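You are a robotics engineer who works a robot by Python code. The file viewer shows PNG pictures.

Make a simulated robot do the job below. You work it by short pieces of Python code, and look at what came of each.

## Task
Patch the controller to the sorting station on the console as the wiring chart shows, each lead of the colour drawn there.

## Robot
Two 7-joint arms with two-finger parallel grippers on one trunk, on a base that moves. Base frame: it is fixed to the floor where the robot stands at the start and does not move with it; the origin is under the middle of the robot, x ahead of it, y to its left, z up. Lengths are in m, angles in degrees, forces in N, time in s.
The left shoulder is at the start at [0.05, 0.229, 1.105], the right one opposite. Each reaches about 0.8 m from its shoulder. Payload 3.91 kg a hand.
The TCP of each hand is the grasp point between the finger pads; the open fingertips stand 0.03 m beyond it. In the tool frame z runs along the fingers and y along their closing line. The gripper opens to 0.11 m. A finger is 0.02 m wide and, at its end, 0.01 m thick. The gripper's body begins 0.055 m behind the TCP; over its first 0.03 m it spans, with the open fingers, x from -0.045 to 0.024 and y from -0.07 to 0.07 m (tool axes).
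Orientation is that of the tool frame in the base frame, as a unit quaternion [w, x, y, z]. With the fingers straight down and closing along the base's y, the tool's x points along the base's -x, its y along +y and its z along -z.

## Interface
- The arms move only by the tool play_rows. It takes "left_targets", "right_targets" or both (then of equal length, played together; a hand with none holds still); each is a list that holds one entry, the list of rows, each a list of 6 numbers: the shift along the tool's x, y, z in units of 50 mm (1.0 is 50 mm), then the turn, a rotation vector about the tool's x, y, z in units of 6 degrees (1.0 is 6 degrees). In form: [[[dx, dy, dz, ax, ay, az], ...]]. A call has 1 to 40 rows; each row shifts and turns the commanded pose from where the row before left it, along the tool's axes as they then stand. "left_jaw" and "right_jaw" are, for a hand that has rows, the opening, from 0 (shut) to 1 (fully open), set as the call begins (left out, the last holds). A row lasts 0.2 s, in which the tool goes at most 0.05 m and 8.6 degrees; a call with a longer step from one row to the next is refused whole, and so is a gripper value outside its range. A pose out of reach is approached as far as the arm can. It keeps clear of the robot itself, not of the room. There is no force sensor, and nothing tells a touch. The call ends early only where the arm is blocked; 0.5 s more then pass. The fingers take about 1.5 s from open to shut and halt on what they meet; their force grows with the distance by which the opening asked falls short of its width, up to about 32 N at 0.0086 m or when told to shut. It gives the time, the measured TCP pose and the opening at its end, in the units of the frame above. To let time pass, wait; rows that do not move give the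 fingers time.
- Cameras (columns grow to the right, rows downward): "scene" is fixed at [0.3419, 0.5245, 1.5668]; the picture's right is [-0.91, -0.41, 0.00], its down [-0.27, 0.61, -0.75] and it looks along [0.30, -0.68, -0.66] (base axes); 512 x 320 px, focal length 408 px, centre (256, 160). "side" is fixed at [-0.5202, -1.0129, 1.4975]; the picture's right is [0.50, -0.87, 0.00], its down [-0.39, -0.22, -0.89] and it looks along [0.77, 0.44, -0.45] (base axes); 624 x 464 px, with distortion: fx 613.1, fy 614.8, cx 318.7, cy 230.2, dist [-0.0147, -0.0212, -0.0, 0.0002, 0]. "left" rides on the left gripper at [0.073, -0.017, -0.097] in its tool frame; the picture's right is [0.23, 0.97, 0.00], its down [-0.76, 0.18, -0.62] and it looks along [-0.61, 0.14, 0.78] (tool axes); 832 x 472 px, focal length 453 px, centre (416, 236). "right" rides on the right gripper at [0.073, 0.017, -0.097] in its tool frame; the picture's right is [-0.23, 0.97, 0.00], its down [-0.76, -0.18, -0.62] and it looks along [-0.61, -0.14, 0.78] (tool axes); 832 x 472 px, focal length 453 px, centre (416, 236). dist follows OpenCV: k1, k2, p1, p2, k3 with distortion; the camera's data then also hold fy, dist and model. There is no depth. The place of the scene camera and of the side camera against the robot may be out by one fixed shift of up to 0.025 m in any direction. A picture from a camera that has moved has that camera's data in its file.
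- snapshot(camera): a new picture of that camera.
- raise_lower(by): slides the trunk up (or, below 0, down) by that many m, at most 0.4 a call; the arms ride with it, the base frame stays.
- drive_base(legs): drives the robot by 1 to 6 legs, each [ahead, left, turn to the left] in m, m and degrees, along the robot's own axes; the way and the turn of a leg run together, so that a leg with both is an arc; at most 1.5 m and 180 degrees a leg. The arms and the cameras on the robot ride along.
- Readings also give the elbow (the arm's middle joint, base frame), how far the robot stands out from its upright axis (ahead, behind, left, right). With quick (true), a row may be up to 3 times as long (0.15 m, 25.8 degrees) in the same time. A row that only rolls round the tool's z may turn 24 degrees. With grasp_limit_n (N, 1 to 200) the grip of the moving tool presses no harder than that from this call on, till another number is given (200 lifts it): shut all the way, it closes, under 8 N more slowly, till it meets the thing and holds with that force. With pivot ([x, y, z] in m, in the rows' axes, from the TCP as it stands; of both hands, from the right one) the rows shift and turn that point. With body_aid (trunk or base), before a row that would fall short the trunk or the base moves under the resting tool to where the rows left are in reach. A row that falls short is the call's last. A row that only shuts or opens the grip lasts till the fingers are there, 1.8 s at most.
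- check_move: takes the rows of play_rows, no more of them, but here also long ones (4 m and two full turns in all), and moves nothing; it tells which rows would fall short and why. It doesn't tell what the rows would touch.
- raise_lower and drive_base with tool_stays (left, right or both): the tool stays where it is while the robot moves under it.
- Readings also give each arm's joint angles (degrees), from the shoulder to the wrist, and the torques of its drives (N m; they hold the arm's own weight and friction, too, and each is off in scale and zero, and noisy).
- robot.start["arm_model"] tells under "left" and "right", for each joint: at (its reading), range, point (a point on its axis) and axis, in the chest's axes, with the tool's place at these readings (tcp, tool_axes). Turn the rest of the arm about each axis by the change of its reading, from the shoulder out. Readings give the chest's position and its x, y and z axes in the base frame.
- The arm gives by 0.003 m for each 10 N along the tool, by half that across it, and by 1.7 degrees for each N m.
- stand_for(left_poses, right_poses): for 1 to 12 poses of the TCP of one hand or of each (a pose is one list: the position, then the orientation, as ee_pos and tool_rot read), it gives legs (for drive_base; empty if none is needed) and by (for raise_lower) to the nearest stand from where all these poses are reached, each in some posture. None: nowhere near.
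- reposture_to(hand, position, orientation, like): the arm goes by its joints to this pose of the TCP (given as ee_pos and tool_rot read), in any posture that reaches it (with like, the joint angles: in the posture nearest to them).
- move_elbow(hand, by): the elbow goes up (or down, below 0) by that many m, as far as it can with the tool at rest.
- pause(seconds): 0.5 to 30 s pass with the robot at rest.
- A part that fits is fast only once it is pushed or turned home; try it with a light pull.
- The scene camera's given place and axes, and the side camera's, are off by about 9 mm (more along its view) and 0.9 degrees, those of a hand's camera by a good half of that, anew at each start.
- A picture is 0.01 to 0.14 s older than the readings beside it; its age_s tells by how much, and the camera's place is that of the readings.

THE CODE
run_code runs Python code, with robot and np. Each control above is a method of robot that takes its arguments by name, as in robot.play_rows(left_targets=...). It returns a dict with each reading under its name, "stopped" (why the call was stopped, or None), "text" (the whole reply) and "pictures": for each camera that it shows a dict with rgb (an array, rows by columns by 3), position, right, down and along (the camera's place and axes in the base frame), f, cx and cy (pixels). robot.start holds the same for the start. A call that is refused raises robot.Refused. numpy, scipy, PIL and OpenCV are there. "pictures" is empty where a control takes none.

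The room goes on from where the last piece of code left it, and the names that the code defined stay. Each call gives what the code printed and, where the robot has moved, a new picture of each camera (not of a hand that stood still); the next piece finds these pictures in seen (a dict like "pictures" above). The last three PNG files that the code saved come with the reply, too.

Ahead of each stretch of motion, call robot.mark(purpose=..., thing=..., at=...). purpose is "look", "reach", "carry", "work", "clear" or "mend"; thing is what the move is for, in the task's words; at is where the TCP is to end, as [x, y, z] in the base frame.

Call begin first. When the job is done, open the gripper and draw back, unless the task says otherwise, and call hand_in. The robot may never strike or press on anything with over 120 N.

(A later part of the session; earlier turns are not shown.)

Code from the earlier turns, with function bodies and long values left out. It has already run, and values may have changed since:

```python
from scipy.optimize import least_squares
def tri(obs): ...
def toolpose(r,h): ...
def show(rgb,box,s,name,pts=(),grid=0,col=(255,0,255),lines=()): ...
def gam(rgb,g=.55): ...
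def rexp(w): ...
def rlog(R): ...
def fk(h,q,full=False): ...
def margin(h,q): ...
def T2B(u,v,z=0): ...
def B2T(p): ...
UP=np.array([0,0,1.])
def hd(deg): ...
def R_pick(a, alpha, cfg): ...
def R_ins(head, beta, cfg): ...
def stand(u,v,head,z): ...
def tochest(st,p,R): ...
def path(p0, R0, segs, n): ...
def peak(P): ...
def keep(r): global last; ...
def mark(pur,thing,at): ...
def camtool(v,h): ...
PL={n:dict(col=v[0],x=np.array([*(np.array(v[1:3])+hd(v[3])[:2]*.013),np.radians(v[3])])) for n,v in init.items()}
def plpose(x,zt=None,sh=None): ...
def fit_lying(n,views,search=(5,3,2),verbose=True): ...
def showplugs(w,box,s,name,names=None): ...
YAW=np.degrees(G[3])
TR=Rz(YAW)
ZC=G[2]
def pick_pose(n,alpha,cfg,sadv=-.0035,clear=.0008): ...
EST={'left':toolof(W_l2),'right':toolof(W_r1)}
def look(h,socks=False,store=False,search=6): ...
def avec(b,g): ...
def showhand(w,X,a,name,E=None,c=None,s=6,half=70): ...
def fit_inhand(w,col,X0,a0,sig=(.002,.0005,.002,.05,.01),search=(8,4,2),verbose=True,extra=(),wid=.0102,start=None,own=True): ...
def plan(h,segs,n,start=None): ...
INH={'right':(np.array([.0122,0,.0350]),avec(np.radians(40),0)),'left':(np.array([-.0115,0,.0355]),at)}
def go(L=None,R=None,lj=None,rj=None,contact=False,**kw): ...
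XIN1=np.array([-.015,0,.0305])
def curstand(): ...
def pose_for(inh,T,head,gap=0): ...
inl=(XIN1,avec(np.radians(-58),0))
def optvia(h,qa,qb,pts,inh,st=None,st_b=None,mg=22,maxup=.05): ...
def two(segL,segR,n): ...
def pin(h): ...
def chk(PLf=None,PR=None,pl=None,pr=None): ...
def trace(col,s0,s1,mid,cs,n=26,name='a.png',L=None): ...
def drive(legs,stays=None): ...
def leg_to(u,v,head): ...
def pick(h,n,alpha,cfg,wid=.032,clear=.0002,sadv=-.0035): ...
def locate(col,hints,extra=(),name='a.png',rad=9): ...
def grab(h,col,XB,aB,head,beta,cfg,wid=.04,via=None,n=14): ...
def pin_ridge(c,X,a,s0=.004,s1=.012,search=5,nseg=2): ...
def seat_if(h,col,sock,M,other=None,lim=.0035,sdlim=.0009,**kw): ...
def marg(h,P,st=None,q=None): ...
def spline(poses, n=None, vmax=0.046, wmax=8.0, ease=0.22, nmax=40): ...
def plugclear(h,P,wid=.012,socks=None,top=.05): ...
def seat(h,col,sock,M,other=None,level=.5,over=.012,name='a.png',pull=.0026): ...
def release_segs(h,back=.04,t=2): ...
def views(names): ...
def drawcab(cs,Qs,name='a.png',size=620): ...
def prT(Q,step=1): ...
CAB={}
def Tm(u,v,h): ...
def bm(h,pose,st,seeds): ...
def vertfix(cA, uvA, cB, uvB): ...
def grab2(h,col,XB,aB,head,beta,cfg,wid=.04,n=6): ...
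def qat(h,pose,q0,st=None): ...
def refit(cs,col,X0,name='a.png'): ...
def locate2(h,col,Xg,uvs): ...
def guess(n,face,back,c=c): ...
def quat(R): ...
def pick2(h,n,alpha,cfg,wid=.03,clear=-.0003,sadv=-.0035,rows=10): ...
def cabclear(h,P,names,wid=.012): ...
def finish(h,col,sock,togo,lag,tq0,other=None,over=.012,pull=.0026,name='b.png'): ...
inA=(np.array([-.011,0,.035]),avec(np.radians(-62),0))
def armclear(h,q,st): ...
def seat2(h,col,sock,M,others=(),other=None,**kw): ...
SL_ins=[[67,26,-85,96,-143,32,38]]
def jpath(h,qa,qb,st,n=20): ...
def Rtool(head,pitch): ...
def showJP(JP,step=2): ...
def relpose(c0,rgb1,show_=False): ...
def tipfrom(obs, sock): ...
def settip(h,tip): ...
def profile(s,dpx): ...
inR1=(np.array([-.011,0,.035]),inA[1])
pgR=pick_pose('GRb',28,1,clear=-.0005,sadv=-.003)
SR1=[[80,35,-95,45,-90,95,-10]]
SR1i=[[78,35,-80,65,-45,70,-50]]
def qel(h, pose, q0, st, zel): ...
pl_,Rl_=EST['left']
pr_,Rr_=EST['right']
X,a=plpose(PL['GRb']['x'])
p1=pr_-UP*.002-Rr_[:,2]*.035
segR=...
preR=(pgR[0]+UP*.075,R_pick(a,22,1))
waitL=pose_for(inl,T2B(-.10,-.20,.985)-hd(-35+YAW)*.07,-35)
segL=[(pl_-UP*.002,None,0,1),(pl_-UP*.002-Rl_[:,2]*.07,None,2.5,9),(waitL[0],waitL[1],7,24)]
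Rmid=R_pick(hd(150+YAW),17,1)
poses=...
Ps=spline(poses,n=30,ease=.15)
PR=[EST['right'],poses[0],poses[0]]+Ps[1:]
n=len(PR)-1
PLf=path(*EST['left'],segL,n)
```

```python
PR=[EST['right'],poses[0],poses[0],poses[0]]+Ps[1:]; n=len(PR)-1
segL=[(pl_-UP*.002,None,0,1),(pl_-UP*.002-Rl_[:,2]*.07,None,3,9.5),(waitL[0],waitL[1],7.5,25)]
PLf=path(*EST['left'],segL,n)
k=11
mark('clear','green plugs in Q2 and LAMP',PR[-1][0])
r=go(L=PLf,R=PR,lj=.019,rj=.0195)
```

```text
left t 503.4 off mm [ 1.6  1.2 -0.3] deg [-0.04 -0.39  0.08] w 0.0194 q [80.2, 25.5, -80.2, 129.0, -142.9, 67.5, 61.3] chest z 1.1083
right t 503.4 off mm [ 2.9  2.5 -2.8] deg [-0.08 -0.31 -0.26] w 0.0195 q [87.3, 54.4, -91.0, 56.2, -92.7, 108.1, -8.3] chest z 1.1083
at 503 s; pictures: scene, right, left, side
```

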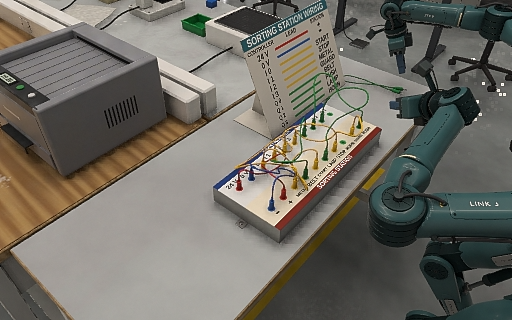

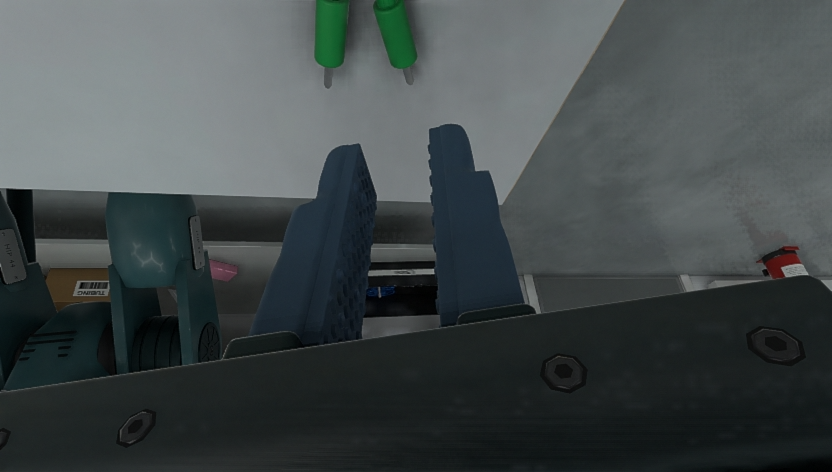

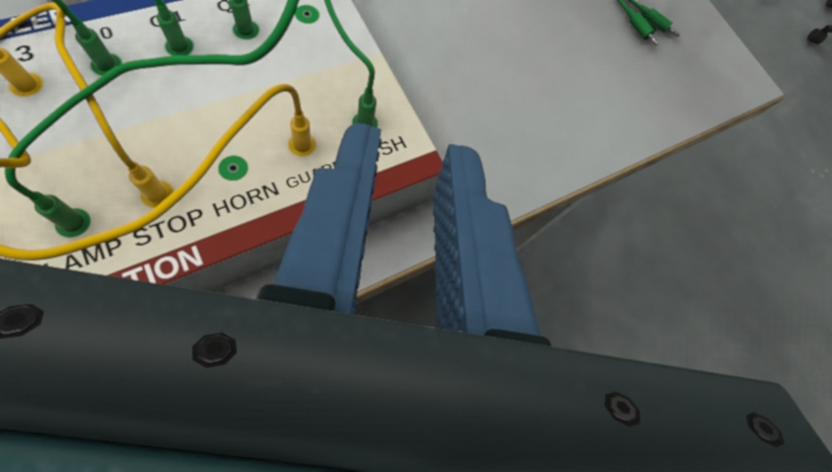

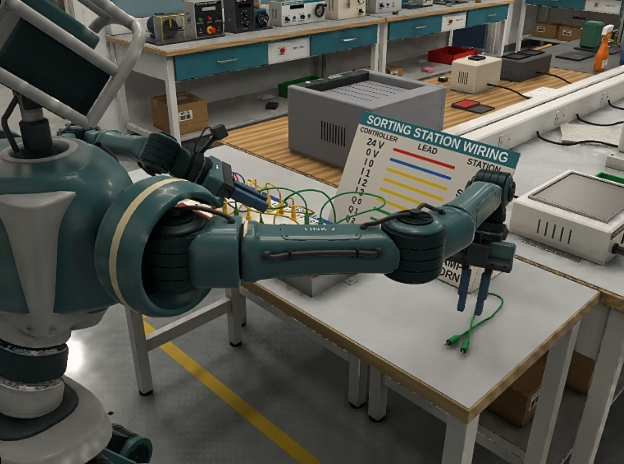

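```python
def resync(h):
    pm,Rm=toolpose(last,h); v=robot.snapshot(camera=h)['pictures'][h]; p1,R1=camtool(v,h); old=EST[h]; EST[h]=((pm+p1)/2,rexp(rlog(Rm@R1.T)/2)@R1); print(h,'resync mm',((EST[h][0]-old[0])*1e3).round(1))
resync('right'); resync('left')
wr=look('right')
for n in['GRa','GRb']:
    fit_lying(n,[wr],search=(12,6,3,2)); X,a=plpose(PL[n]['x']); print(n,B2T(X).round(4),round(np.degrees(PL[n]['x'][2])-YAW,1)%360)
showplugs(wr,(290,0,450,110),8,'b.png',names=['GRa','GRb'])
cs=views(['scene','side','left'])
CAB['g1']=trace('green','Q1','PUSH',list(CAB['g1'][2:-2:2]),cs,L=.375); prT(CAB['g1'],2)
CAB['y3']=trace('yellow','I3','GUARD',list(CAB['y3'][2:-2:2]),cs,L=.375); prT(CAB['y3'],2)
g2=trace('green','Q2','LAMP',[Tm(45,-165,80),Tm(20,-185,110),Tm(-20,-185,120),Tm(-40,-140,115),Tm(-25,-80,100),Tm(-35,-35,75)],cs,L=.375); prT(g2,2)
drawcab(cs,[g2,CAB['y3'],CAB['g1']])
```

```text
right resync mm [ 1.8  1.3 -2. ]
left resync mm [ 1.1  1.1 -1.2]
GRa [ 0.3659 -0.7812] 162.7 moved [-1.6 -0.5] [(83, 0.08)]
GRa [-0.0359 -0.5305  0.8062] 178.3
GRb [ 0.3607 -0.8113] -173.6 moved [ 0.9 -0.1] [(86, 0.2)]
GRb [-0.0328 -0.5608  0.8062] 202.0
   left sees ['Q3', 'HORN'] mean shift px [-1.  -0.5]
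green length 0.379
[(50, -115, 37), (57, -120, 66), (70, -137, 87), (87, -159, 100), (104, -184, 103), (115, -212, 104), (109, -242, 103), (83, -251, 94), (60, -233, 86), (39, -214, 77), (13, -204, 67), (-16, -200, 60), (-43, -208, 50)]
yellow length 0.374
[(50, -23, 37), (23, -15, 44), (-6, -21, 41), (-31, -28, 52), (-36, -36, 80), (-46, -31, 106), (-68, -32, 126), (-87, -53, 133), (-90, -81, 125), (-89, -104, 104), (-78, -126, 89), (-61, -148, 78), (-51, -159, 52)]
green length 0.383
[(50, -161, 37), (45, -162, 67), (32, -164, 95), (13, -167, 118), (-11, -167, 136), (-40, -165, 146), (-69, -158, 145), (-77, -139, 125), (-59, -121, 108), (-41, -101, 94), (-30, -77, 78), (-33, -49, 65), (-44, -25, 51)]
at 503 s; pictures: b.png, a.png
```

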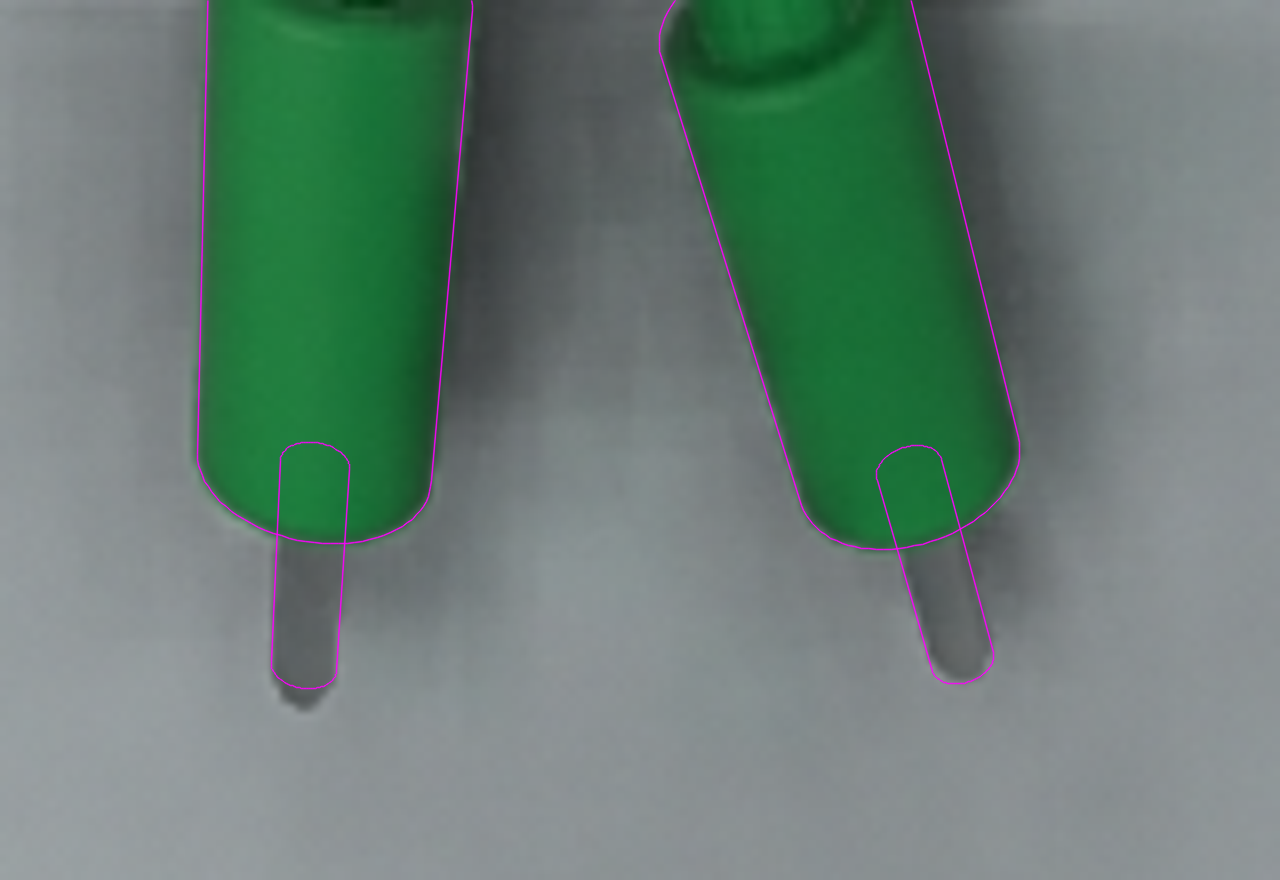

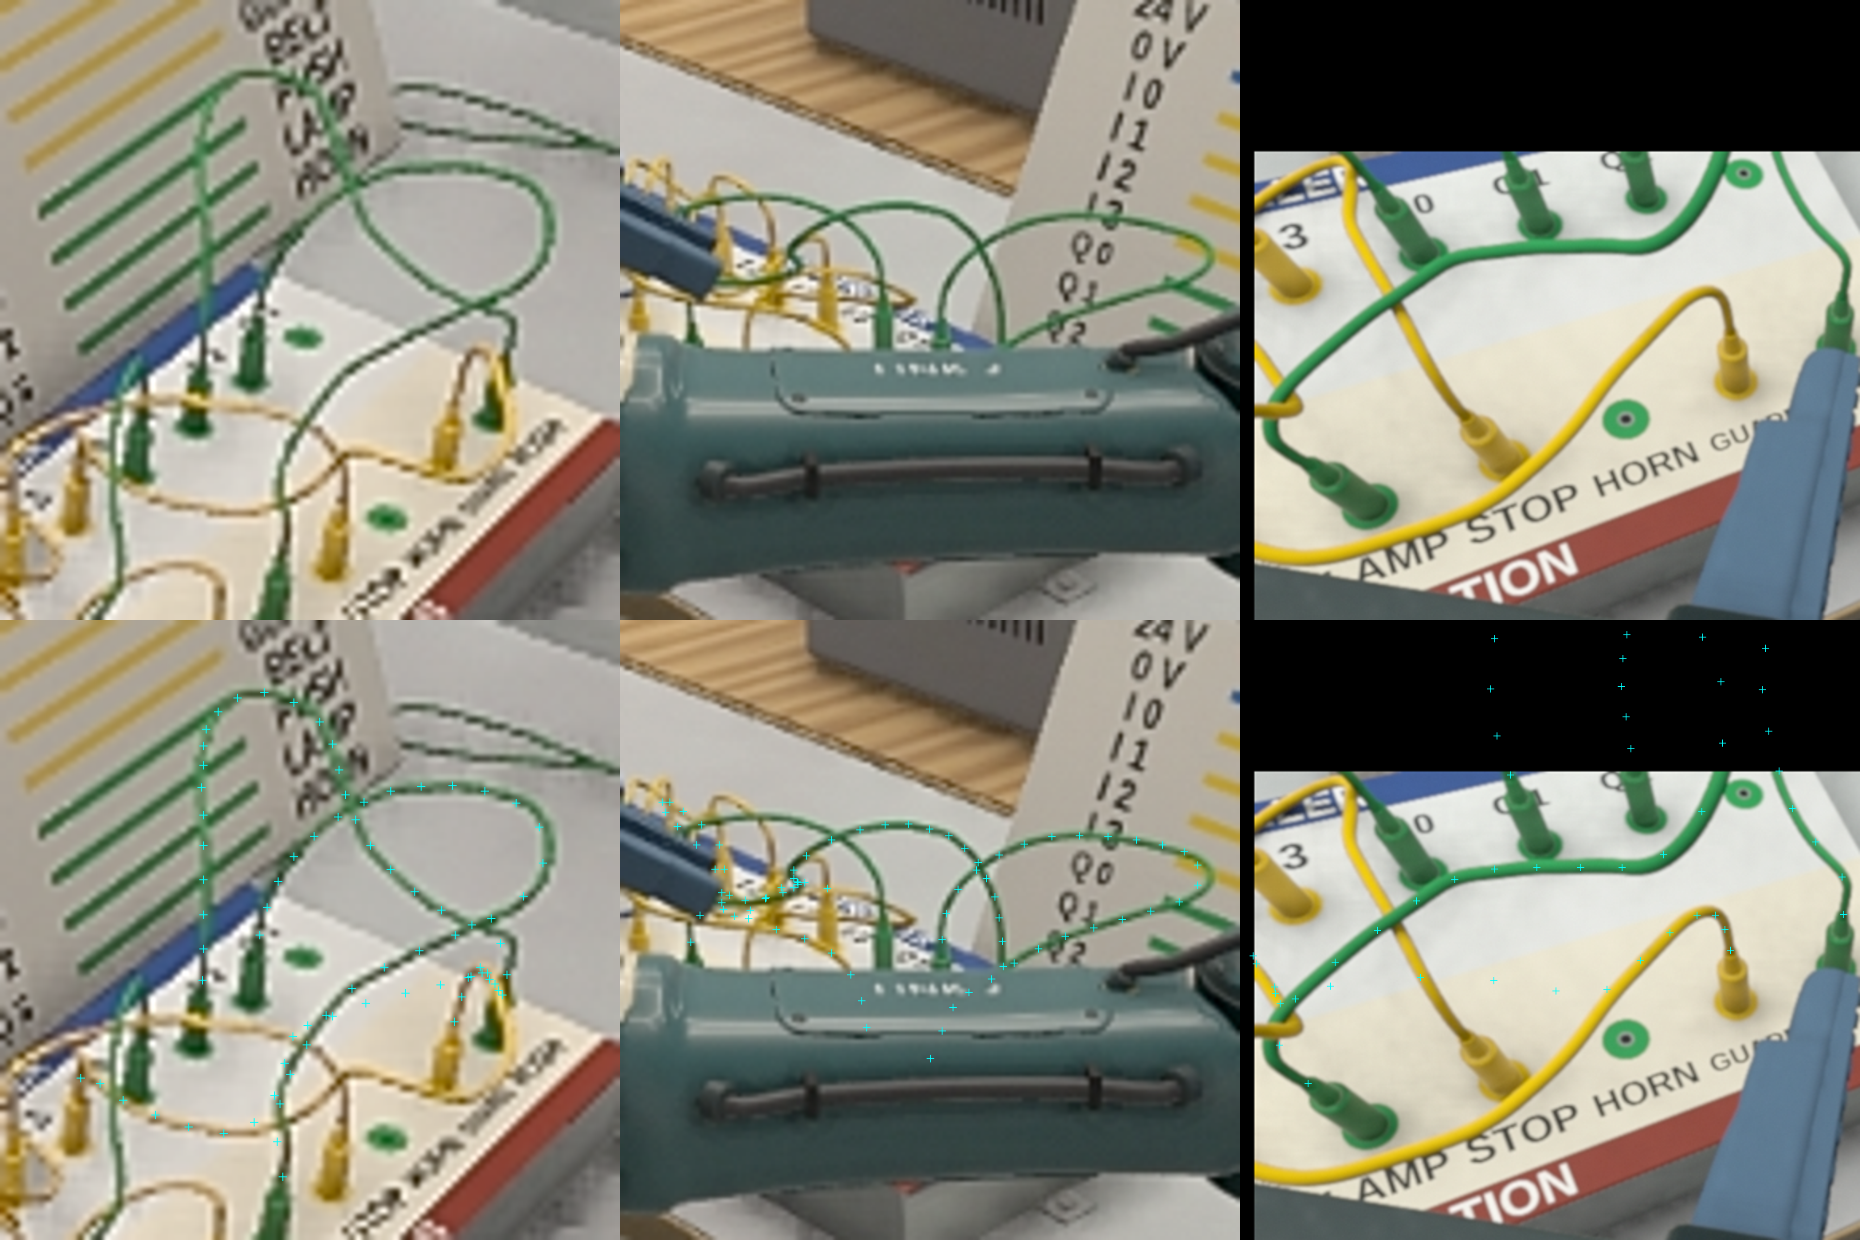

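```python
CAB['g2']=g2
B=np.mean([robot.snapshot(camera='scene')['pictures']['scene']['rgb'].astype(float) for i in range(6)],0).astype(np.uint8)
A=np.mean([robot.snapshot(camera='side')['pictures']['side']['rgb'].astype(float) for i in range(6)],0).astype(np.uint8)
show(gam(B,.9),(265,75,385,195),10,'a.png',grid=10); show(gam(A,.9),(200,160,350,240),11,'b.png',grid=10)
show(gam(cs[2]['rgb'],.8),(0,0,420,320),3,'c.png',grid=20);
```

```text
at 503 s; pictures: a.png, b.png, c.png
```

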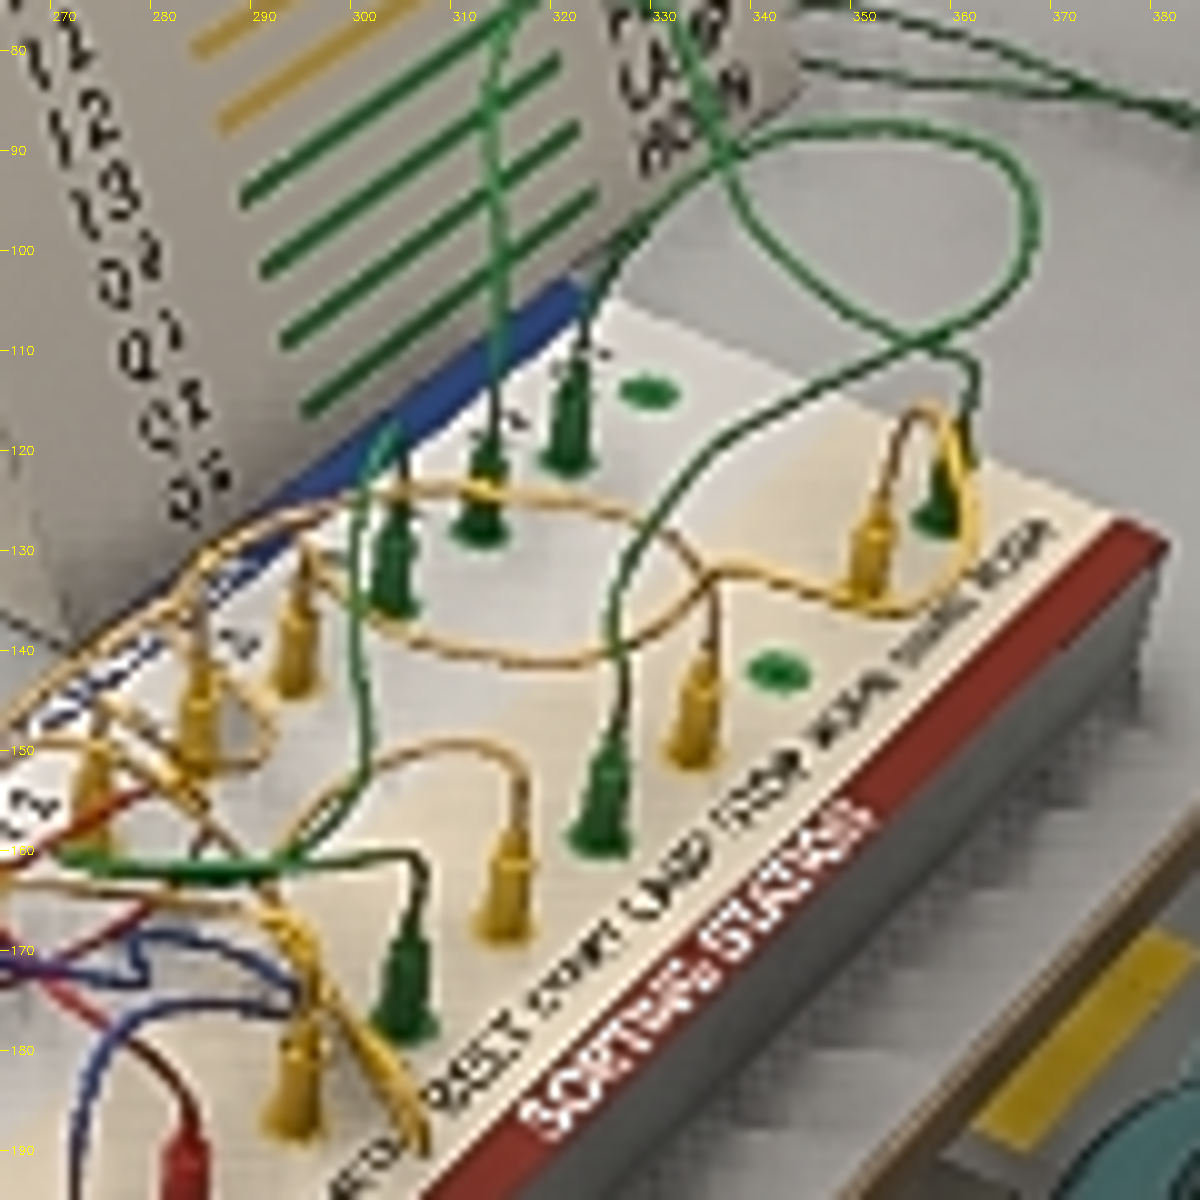

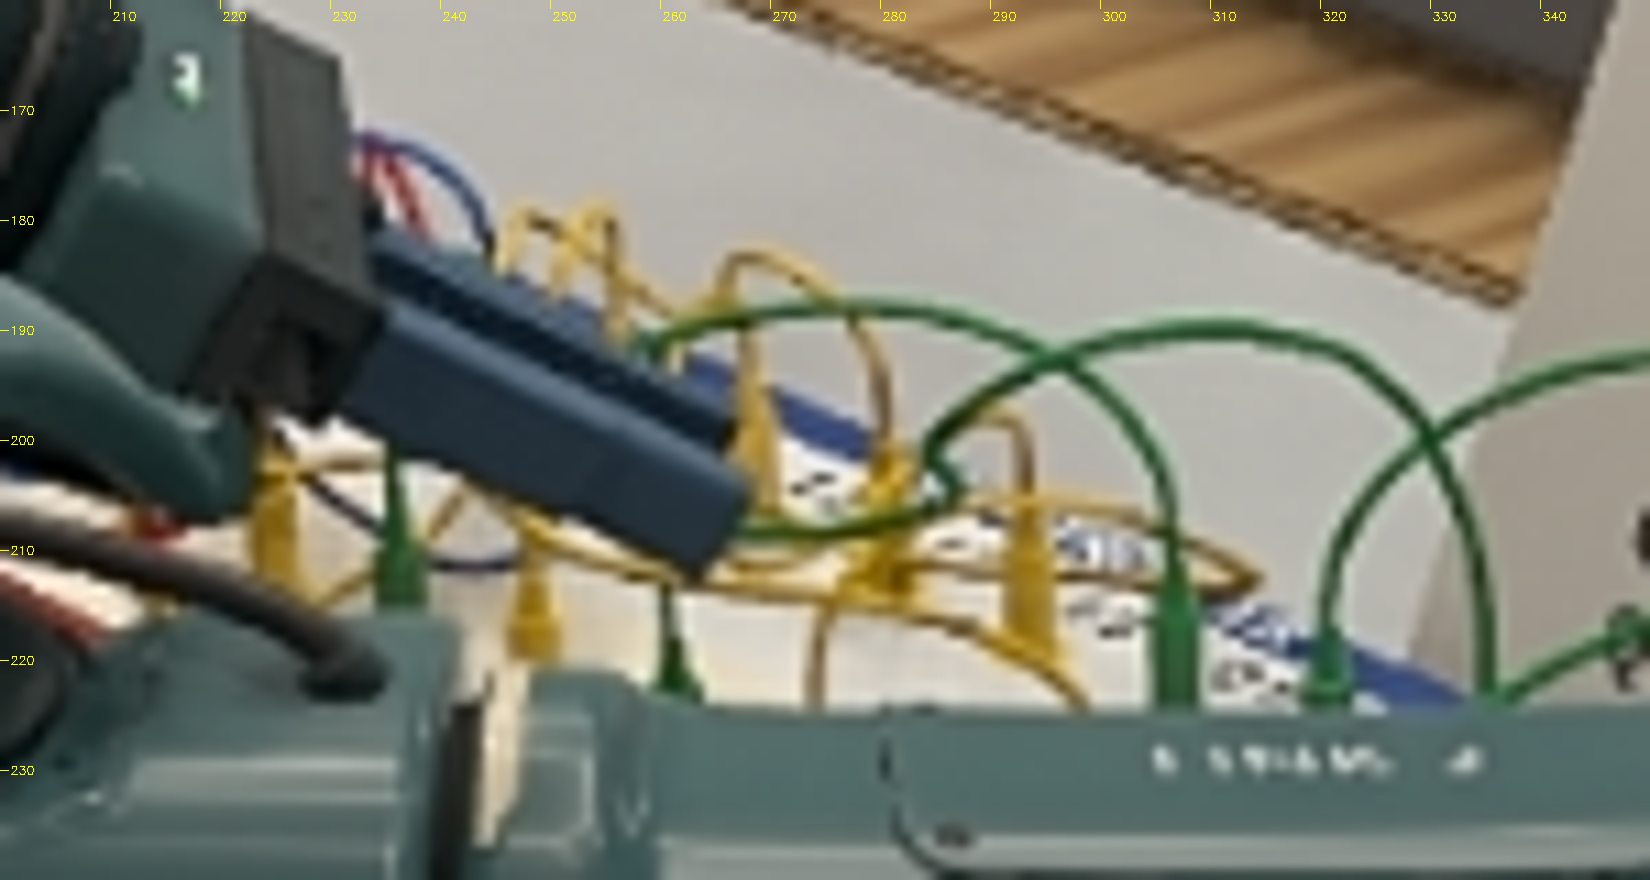

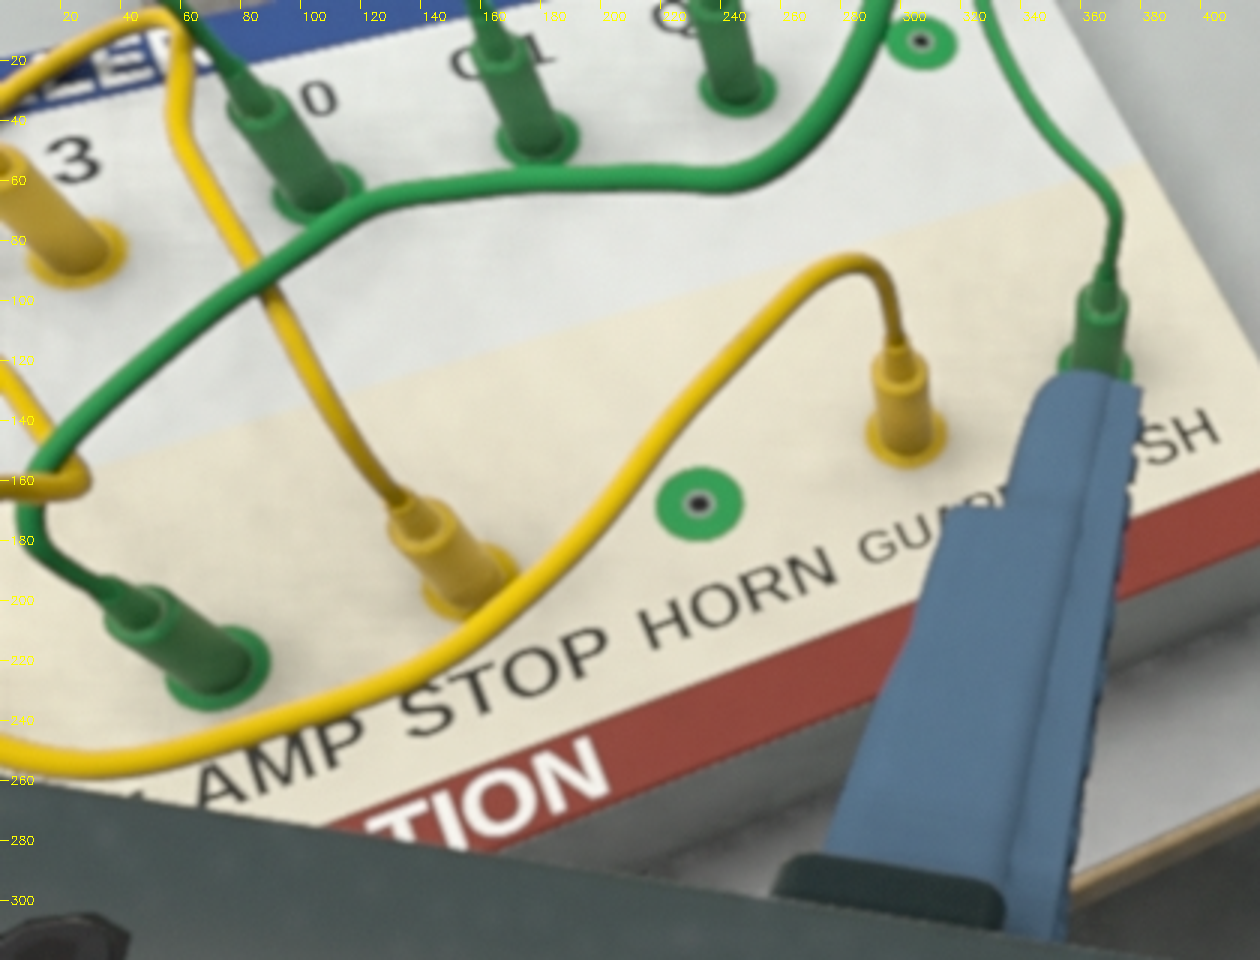

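```python
def match(cA,pA,cB,pB):
    pB=np.array(pB,float); dense=np.vstack([np.linspace(pB[i],pB[i+1],20) for i in range(len(pB)-1)]); out=[]
    for q in pA:
        best=min(((np.linalg.norm(np.concatenate(e)),X) for X,e in (tri([(cA,np.array(q,float)),(cB,b)]) for b in dense)),key=lambda t:t[0]); out.append(best[1]); print(q,round(best[0],1),(np.r_[B2T(best[1])[:2],best[1][2]-ZC]*1e3).round())
    return out
m1=match(cs[0],[(318,141.5),(326,140.5),(333,137)],cs[2],[(-20,90),(0,122),(27,158),(0,162),(-40,170)])
m2=match(cs[0],[(345,134),(353,136.3),(359,134.5),(362,129),(361,121),(358,116)],cs[2],[(-60,215),(0,248),(35,255),(100,240),(150,215),(200,165),(240,120),(283,87)])
```

```text
(318, 141.5) 0.3 [-21. -25.  43.]
(326, 140.5) 0.4 [-40. -31.  53.]
(333, 137) 3.9 [-54. -37.  69.]
(345, 134) 0.1 [-92. -23. 105.]
(353, 136.3) 0.0 [-90. -80.  63.]
(359, 134.5) 0.8 [-112.  -60.   92.]
(362, 129) 0.1 [-122.  -48.  121.]
(361, 121) 0.1 [-116.  -43.  145.]
(358, 116) 0.2 [ -64. -145.   80.]
at 503 s; pictures: none, as the robot has not moved
```

```python
mids=[Tm(25,-15,45),Tm(-6,-21,41),Tm(-21,-25,43),Tm(-40,-31,53),Tm(-54,-35,69),Tm(-72,-32,85),Tm(-95,-38,92),Tm(-112,-60,92),Tm(-108,-90,88),Tm(-90,-120,85),Tm(-64,-145,80)]
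y3=trace('yellow','I3','GUARD',mids,cs,L=.375); prT(y3)
drawcab(cs,[y3])
```

```text
yellow length 0.374
[(50, -23, 37), (48, -19, 51), (36, -11, 53), (22, -10, 47), (10, -16, 42), (-4, -21, 41), (-18, -24, 44), (-33, -27, 47), (-46, -29, 53), (-60, -25, 58), (-73, -20, 63), (-85, -20, 73), (-95, -25, 82), (-104, -35, 89), (-111, -48, 94), (-114, -62, 94), (-112, -77, 94), (-106, -91, 92), (-97, -103, 92), (-87, -114, 91), (-78, -126, 89), (-69, -137, 85), (-62, -148, 78), (-55, -156, 67), (-51, -159, 52), (-50, -161, 37)]
at 503 s; pictures: a.png
```

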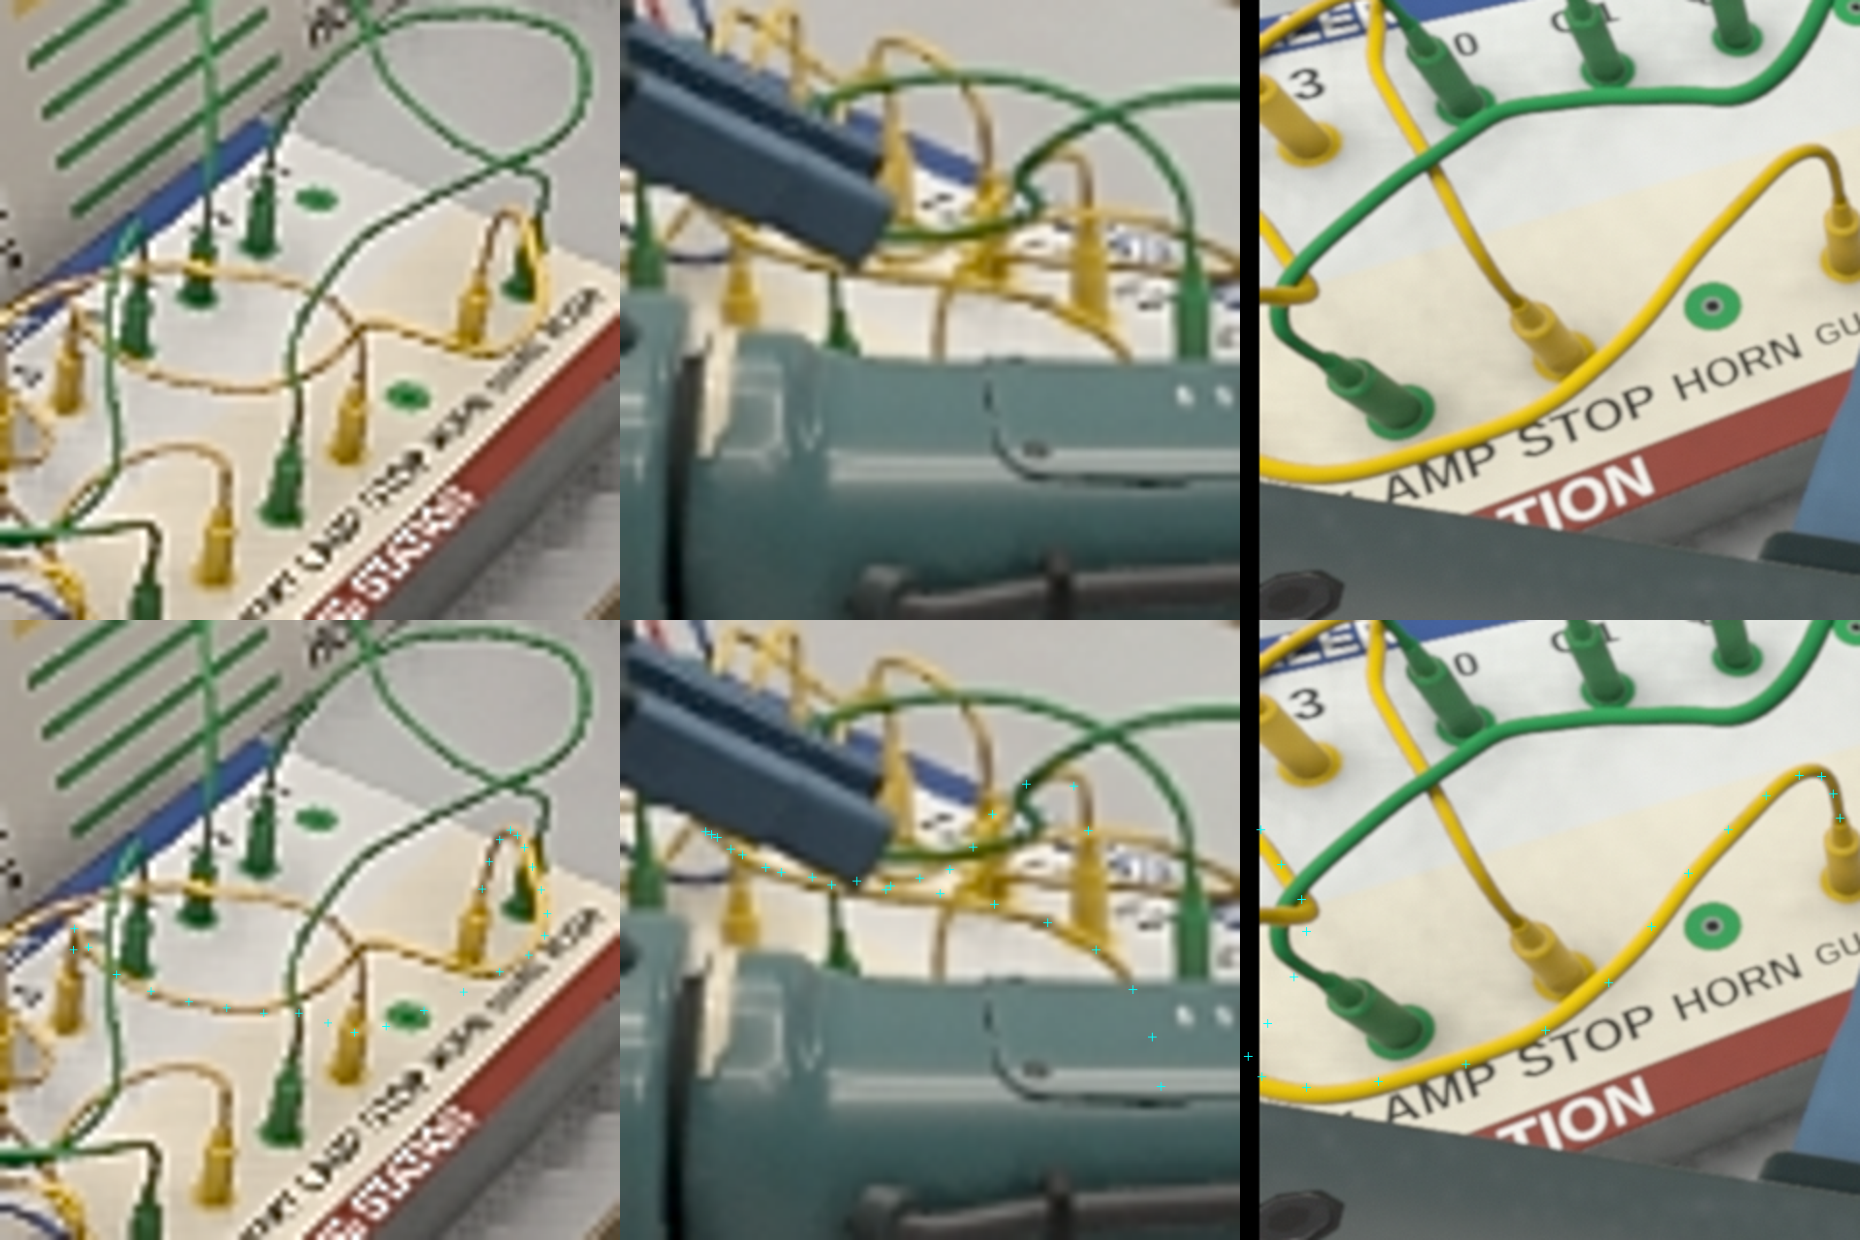

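```python
CAB['y3']=y3
inl2=(XIN1.copy(),avec(np.radians(-63),0)); print(inl2)
res=[]
for u in(-.62,-.58):
    for v in(-.24,-.3,-.36):
        for h0 in(12,18,24):
            st=stand(u,v,h0,1.107)
            a1=qel('left',pose_for(inl2,'HORN',-18),SL_ins[0],st,.99); a2=qel('left',pose_for(inl2,Tm(-140,-125,20),-18),SL_ins[0],st,.98); a3=qel('left',pose_for(inl2,T2B(-.115,-.235,.985),-35),SL_ins[0],st,1.03)
            b1=qat('right',pose_for(inR1,'Q3',88),SR1i[0],st); b2=qat('right',pose_for(inR1,T2B(-.12,-.27,1.33),70),[110,30,-70,80,-70,60,-40],st)
            print((u,v,h0),a1,a2[1],a2[0][3],a3[1],'| R',b1[1:],b2[1:])
```

```text
(array([-0.015 ,  0.    ,  0.0305]), array([-0.891,  0.   ,  0.454]))
(-0.62, -0.24, 12) ([64, 31, -85, 101, -167, 45, 65], -3) -9 123 20 | R (0.0, 38) (0.0, 42)
(-0.62, -0.24, 18) ([66, 23, -86, 95, -165, 42, 62], -1) -6 118 22 | R (0.0, 51) (0.0, 39)
(-0.62, -0.24, 24) ([67, 15, -87, 89, -161, 39, 58], 3) -4 112 24 | R (0.0, 60) (0.0, 36)
(-0.62, -0.3, 12) ([61, 40, -80, 102, -162, 38, 58], 2) -4 124 26 | R (0.0, 32) (0.0, 46)
(-0.62, -0.3, 18) ([64, 31, -82, 96, -159, 36, 54], 5) -1 119 28 | R (0.0, 47) (0.0, 44)
(-0.62, -0.3, 24) ([66, 23, -84, 90, -155, 33, 49], 9) 2 113 31 | R (0.0, 57) (0.0, 41)
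(-0.62, -0.36, 12) ([58, 46, -74, 101, -153, 31, 46], 11) 5 123 26 | R (0.0, 15) (0.0, 48)
(-0.62, -0.36, 18) ([62, 38, -78, 95, -149, 30, 42], 15) 8 117 32 | R (0.0, 39) (0.0, 46)
(-0.62, -0.36, 24) ([65, 29, -80, 88, -143, 28, 36], 21) 11 112 38 | R (0.0, 51) (0.0, 45)
(-0.58, -0.24, 12) ([63, 35, -86, 111, -171, 49, 70], -7) -13 130 17 | R (0.0, 58) (0.0, 42)
(-0.58, -0.24, 18) ([66, 28, -88, 105, -169, 46, 67], -5) -10 126 18 | R (0.0, 65) (0.0, 39)
(-0.58, -0.24, 24) ([67, 20, -89, 99, -166, 43, 64], -2) -7 121 21 | R (0.0, 68) (0.0, 35)
(-0.58, -0.3, 12) ([59, 44, -80, 111, -167, 42, 62], -3) -8 132 18 | R (0.0, 50) (0.0, 47)
(-0.58, -0.3, 18) ([63, 36, -84, 106, -164, 39, 59], 0) -5 127 24 | R (0.0, 61) (0.0, 44)
(-0.58, -0.3, 24) ([65, 28, -86, 100, -160, 37, 56], 4) -2 122 27 | R (0.0, 70) (0.0, 40)
(-0.58, -0.36, 12) ([54, 52, -72, 110, -158, 34, 51], 6) 1 130 17 | R (0.0, 40) (0.0, 46)
(-0.58, -0.36, 18) ([60, 43, -78, 104, -154, 32, 47], 10) 4 126 22 | R (0.0, 52) (0.0, 45)
(-0.58, -0.36, 24) ([63, 35, -81, 98, -150, 30, 43], 14) 7 121 28 | R (0.0, 63) (0.0, 44)
at 503 s; pictures: none, as the robot has not moved
```

```python
h='right'; n_='GRb'; col='green'
pg,Rg=pick_pose(n_,28,1,clear=.0002,sadv=-.003); X,a=plpose(PL[n_]['x']); X0,a0=Rg.T@(X-pg),Rg.T@a
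Xa,aa=plpose(PL['GRa']['x']); lat=np.cross(UP,a); print('other plug axis, lateral mm',[round(float((Xa-aa*s-X)@lat)*1e3,1) for s in(0,.013,.026)],'along',[round(float((Xa-aa*s-X)@a)*1e3,1) for s in(0,.013,.026)])
f1=pg+a*.014+UP*.001
P=plan(h,[(f1+UP*.022,Rg,0,5),(f1,None,3,8.5),(pg,None,8,11.5)],12)
for p,R in P: d=p-pg; print(round(d@a*1e3,1),round(d@lat*1e3,1),round(d[2]*1e3,1),end=' | ')
print(marg(h,P))
if chk(None,P):
    mark('reach','green lead for Q3-HORN',pg); r=go(R=P,rj=.0165)
    w=look(h); X1,a1,E=fit_inhand(w,col,X0,a0,sig=(.001,.003,.001,.015,.05),wid=.0165); showhand(w,X1,a1,'a.png',E[0],half=90,s=4); print('planned',(X0*1e3).round(1))
```

```text
other plug axis, lateral mm [-29.3, -24.0, -18.8] along [-8.5, -20.4, -32.3]
-2.0 -1.9 71.5 | -0.6 -1.7 67.3 | 3.3 -1.3 55.5 | 8.7 -0.6 39.0 | 12.6 -0.2 25.6 | 14.0 -0.0 17.0 | 14.0 -0.0 10.3 | 14.0 -0.0 4.4 | 14.0 -0.0 1.6 | 11.6 -0.0 0.8 | 5.3 -0.0 0.4 | 0.7 -0.0 0.0 | 0.0 0.0 0.0 | (0.0, [8, 10, 12, 14, 13], [83, 46, -103, 44, -87, 102, -14])
right 12 rows {('finger', 'table'): (0.2, 12)}
hands apart 0.323
every row is in reach
right t 506.1 off mm [-1.8  0.7 -0.6] deg [-0.03 -0.07  0.11] w 0.0163 q [79.4, 47.1, -93.3, 44.2, -93.4, 104.4, -13.3] chest z 1.1083
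in hand X mm [-11.5    0.19  36.28] beta,gam [-61.2  -0.1] sd [0.34 0.12 0.5 ] [0.5 0.2] tip [-24.21   0.16  43.26] [(52, 0.08)]
planned [-10.9  -0.   34.7]
at 506 s; pictures: scene, right, side, a.png
```

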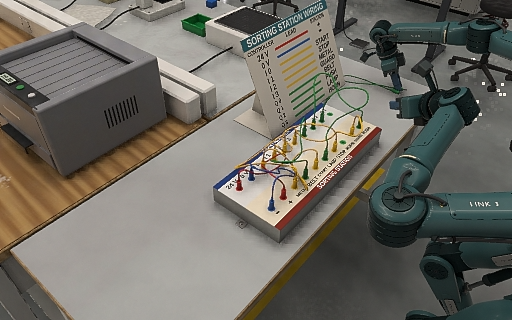

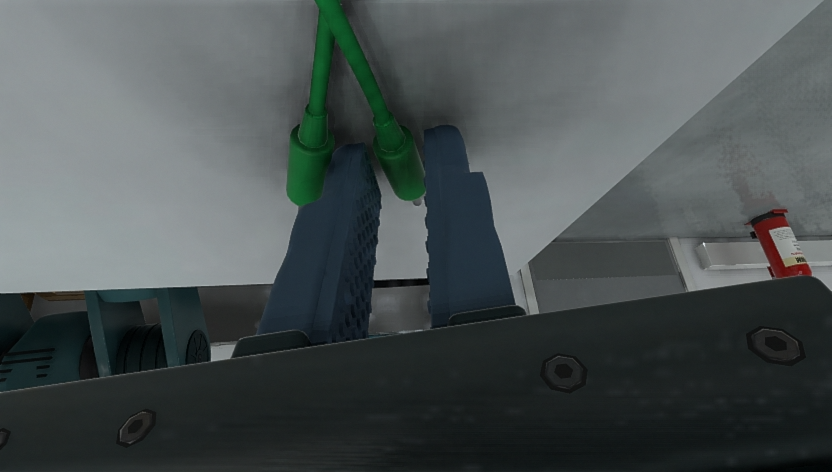

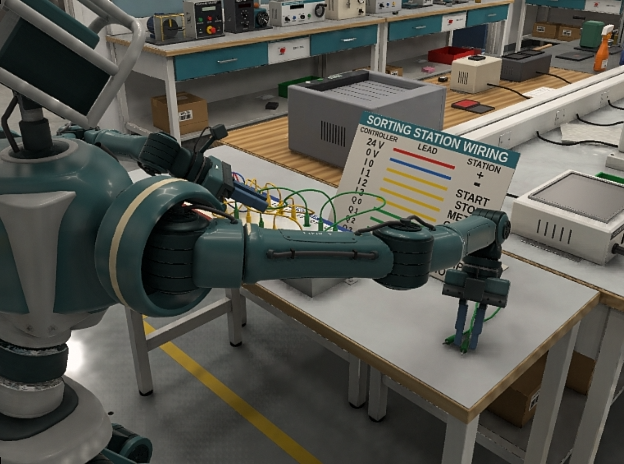

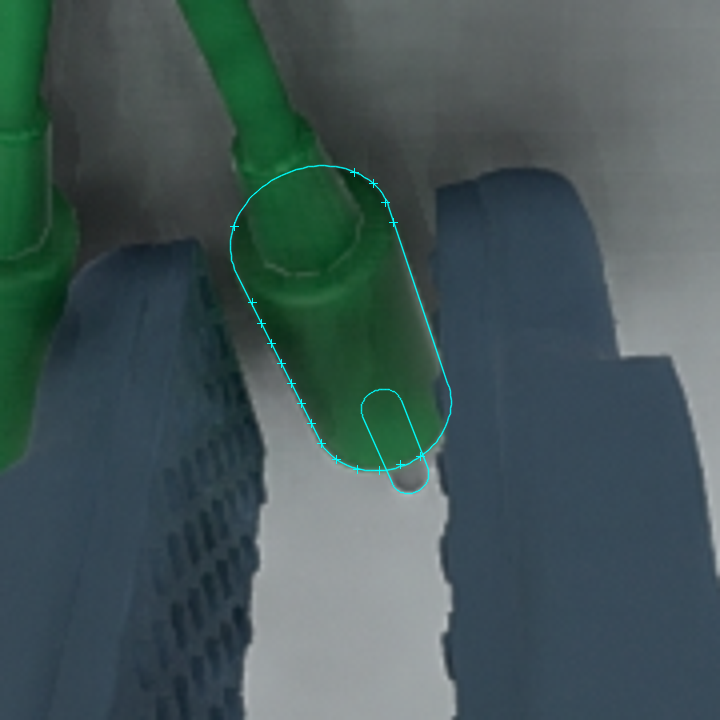

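```python
d=Rg@((X1-X0)*[1,0,1]); d[2]=np.clip(d[2],-.0013,.001); print((d*1e3).round(1))
r=go(R=[EST[h],(EST[h][0]+d,EST[h][1])],rj=0)
w=look(h); X2,a2,E=fit_inhand(w,col,(X1-Rg.T@d)*[1,0,1]+[0,.0002,0],a0,sig=(.0007,.0004,.0007,.015,.01)); showhand(w,X2,a2,'a.png',E[0],half=90,s=4); INH[h]=(X2,a2)
stW=stand(-.61,-.33,22,1.107)
for hd_ in(45,60,75):
    for roll in(0,):
        hp=pose_for(INH['right'],T2B(-.12,-.27,1.33),hd_)
        print(hd_,qat('right',hp,[110,30,-70,80,-70,60,-40]),qat('right',hp,[110,30,-70,80,-70,60,-40],stW))
print(qel('left',EST['left'],last['left_joint angles'],stW,1.03))
```

```text
[-1.3 -0.1 -1.1]
right t 506.7 off mm [-0.6  1.5  2.2] deg [-0.13 -0.05  0.11] w 0.0105 q [79.4, 47.5, -93.3, 45.0, -93.4, 104.4, -12.8] chest z 1.1083
in hand X mm [-10.56   0.21  35.26] beta,gam [-61.4   0.1] sd [0.34 0.14 0.52] [0.5 0.4] tip [-23.29   0.23  42.19] [(17, 0.08)]
45 ([130, 59, -67, 104, -76, 80, 25], 0.0, 35) ([133, 45, -75, 100, -89, 79, 42], 0.0, 36)
60 ([126, 61, -66, 97, -62, 78, 6], 0.0, 37) ([128, 48, -71, 96, -78, 73, 23], 0.0, 42)
75 ([120, 58, -63, 88, -51, 82, -11], 0.0, 33) ([123, 48, -69, 89, -64, 72, 3], 0.0, 43)
([70, 39, -66, 118, -118, 51, 21], 26)
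at 507 s; pictures: scene, right, side, a.png
```

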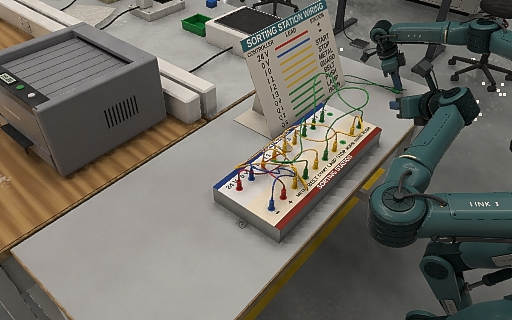

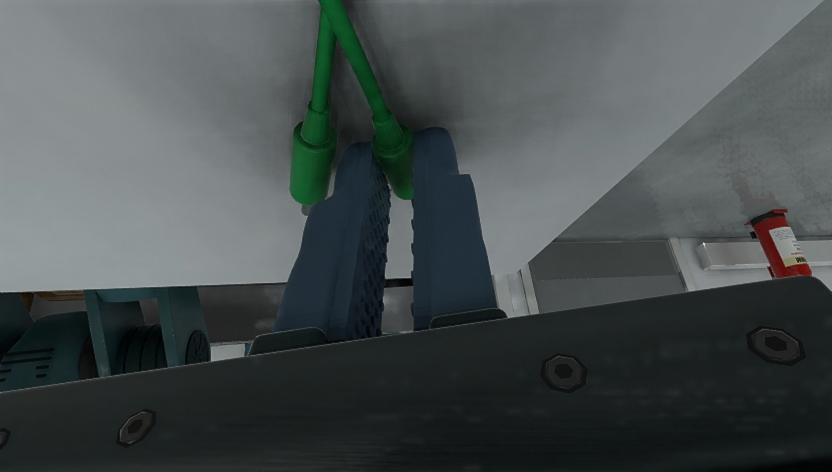

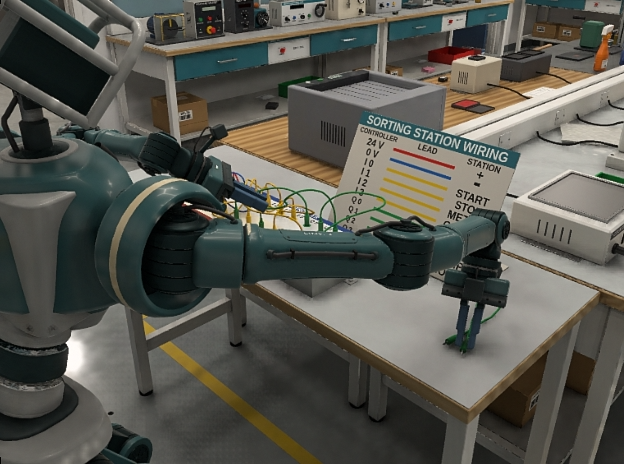

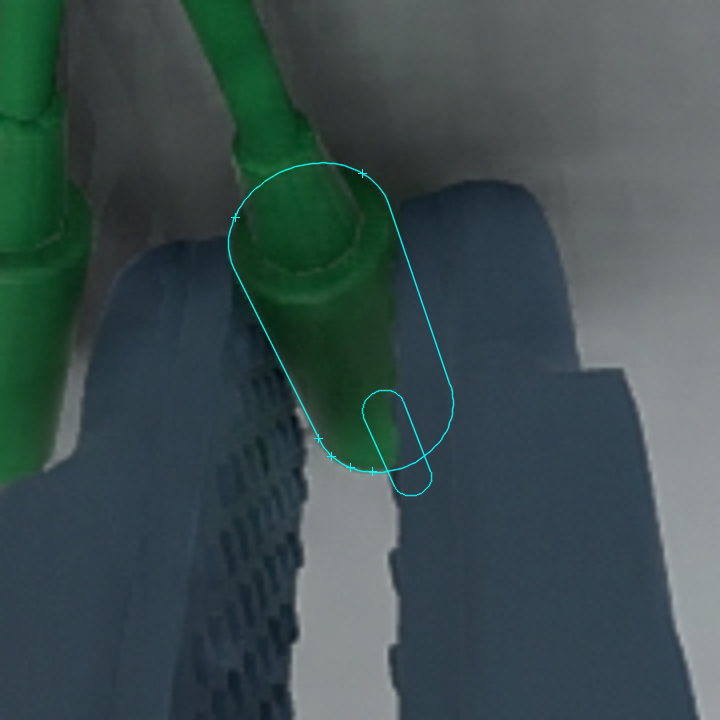

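```python
inh=INH['right']; Rh=R_ins(65,40,1); hp=(T2B(-.135,-.285,1.33)-Rh@inh[0],Rh)
p0,R0=EST['right']; up1=(p0+UP*.045,R0)
qa=np.radians(qat('right',up1,last['right_joint angles'])[0]); qb=np.radians(qat('right',hp,[120,55,-66,90,-62,85,0])[0]); print(np.degrees(qa),np.degrees(qb))
vias=optvia('right',qa,qb,[T2B(-.015,-.56,.99),T2B(-.01,-.55,1.15),T2B(-.05,-.48,1.29)],inh,mg=18)
P=spline([EST['right'],up1]+vias+[hp],n=32); print(len(P)-1,marg('right',P))
for p,R in P[::4]: print(B2T(p+R@inh[0]).round(3),(TR.T@R@inh[1]).round(2))
print(qat('right',hp,np.degrees(qb),stW),leg_to(-.61,-.33,22))
okk=chk(None,P)
```

```text
[  90.   49. -105.   48.  -85.  106.  -12.] [137.  49. -76.  80. -56. 101.  -1.]
   via [117, 68, -109, 70, -77, 97, -14] tool head 83 pitch -84 pin(T) [-0.77 -0.37 -0.53]
   via [135, 71, -102, 71, -73, 97, -19] tool head 39 pitch -61 pin(T) [-0.46 -0.28 -0.84]
   via [144, 68, -93, 73, -66, 97, -16] tool head 44 pitch -44 pin(T) [-0.17 -0.2  -0.96]
32 (0.0, [11, 9, 7, 12, 15, 14, 14, 13, 13, 12, 13], [136, 49, -75, 80, -56, 101, -1])
[-0.034 -0.561  0.804] [-0.93 -0.38 -0.01]
[-0.034 -0.561  0.852] [-0.93 -0.38 -0.01]
[-0.025 -0.562  0.932] [-0.88 -0.39 -0.27]
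[-0.012 -0.558  1.026] [-0.7  -0.35 -0.63]
[-0.01  -0.551  1.142] [-0.48 -0.29 -0.83]
[-0.033 -0.511  1.256] [-0.25 -0.22 -0.94]
[-0.07  -0.438  1.308] [-0.14 -0.22 -0.97]
[-0.115 -0.338  1.328] [-0.15 -0.3  -0.94]
[-0.135 -0.285  1.33 ] [-0.15 -0.33 -0.93]
([137, 37, -80, 76, -63, 93, 10], 0.0, 22) [-0.076, -0.1468, 10.05]
right 32 rows {('finger', 'table'): (-1.1, 0)}
hands apart 0.222
every row is in reach
at 507 s; pictures: scene, side
```

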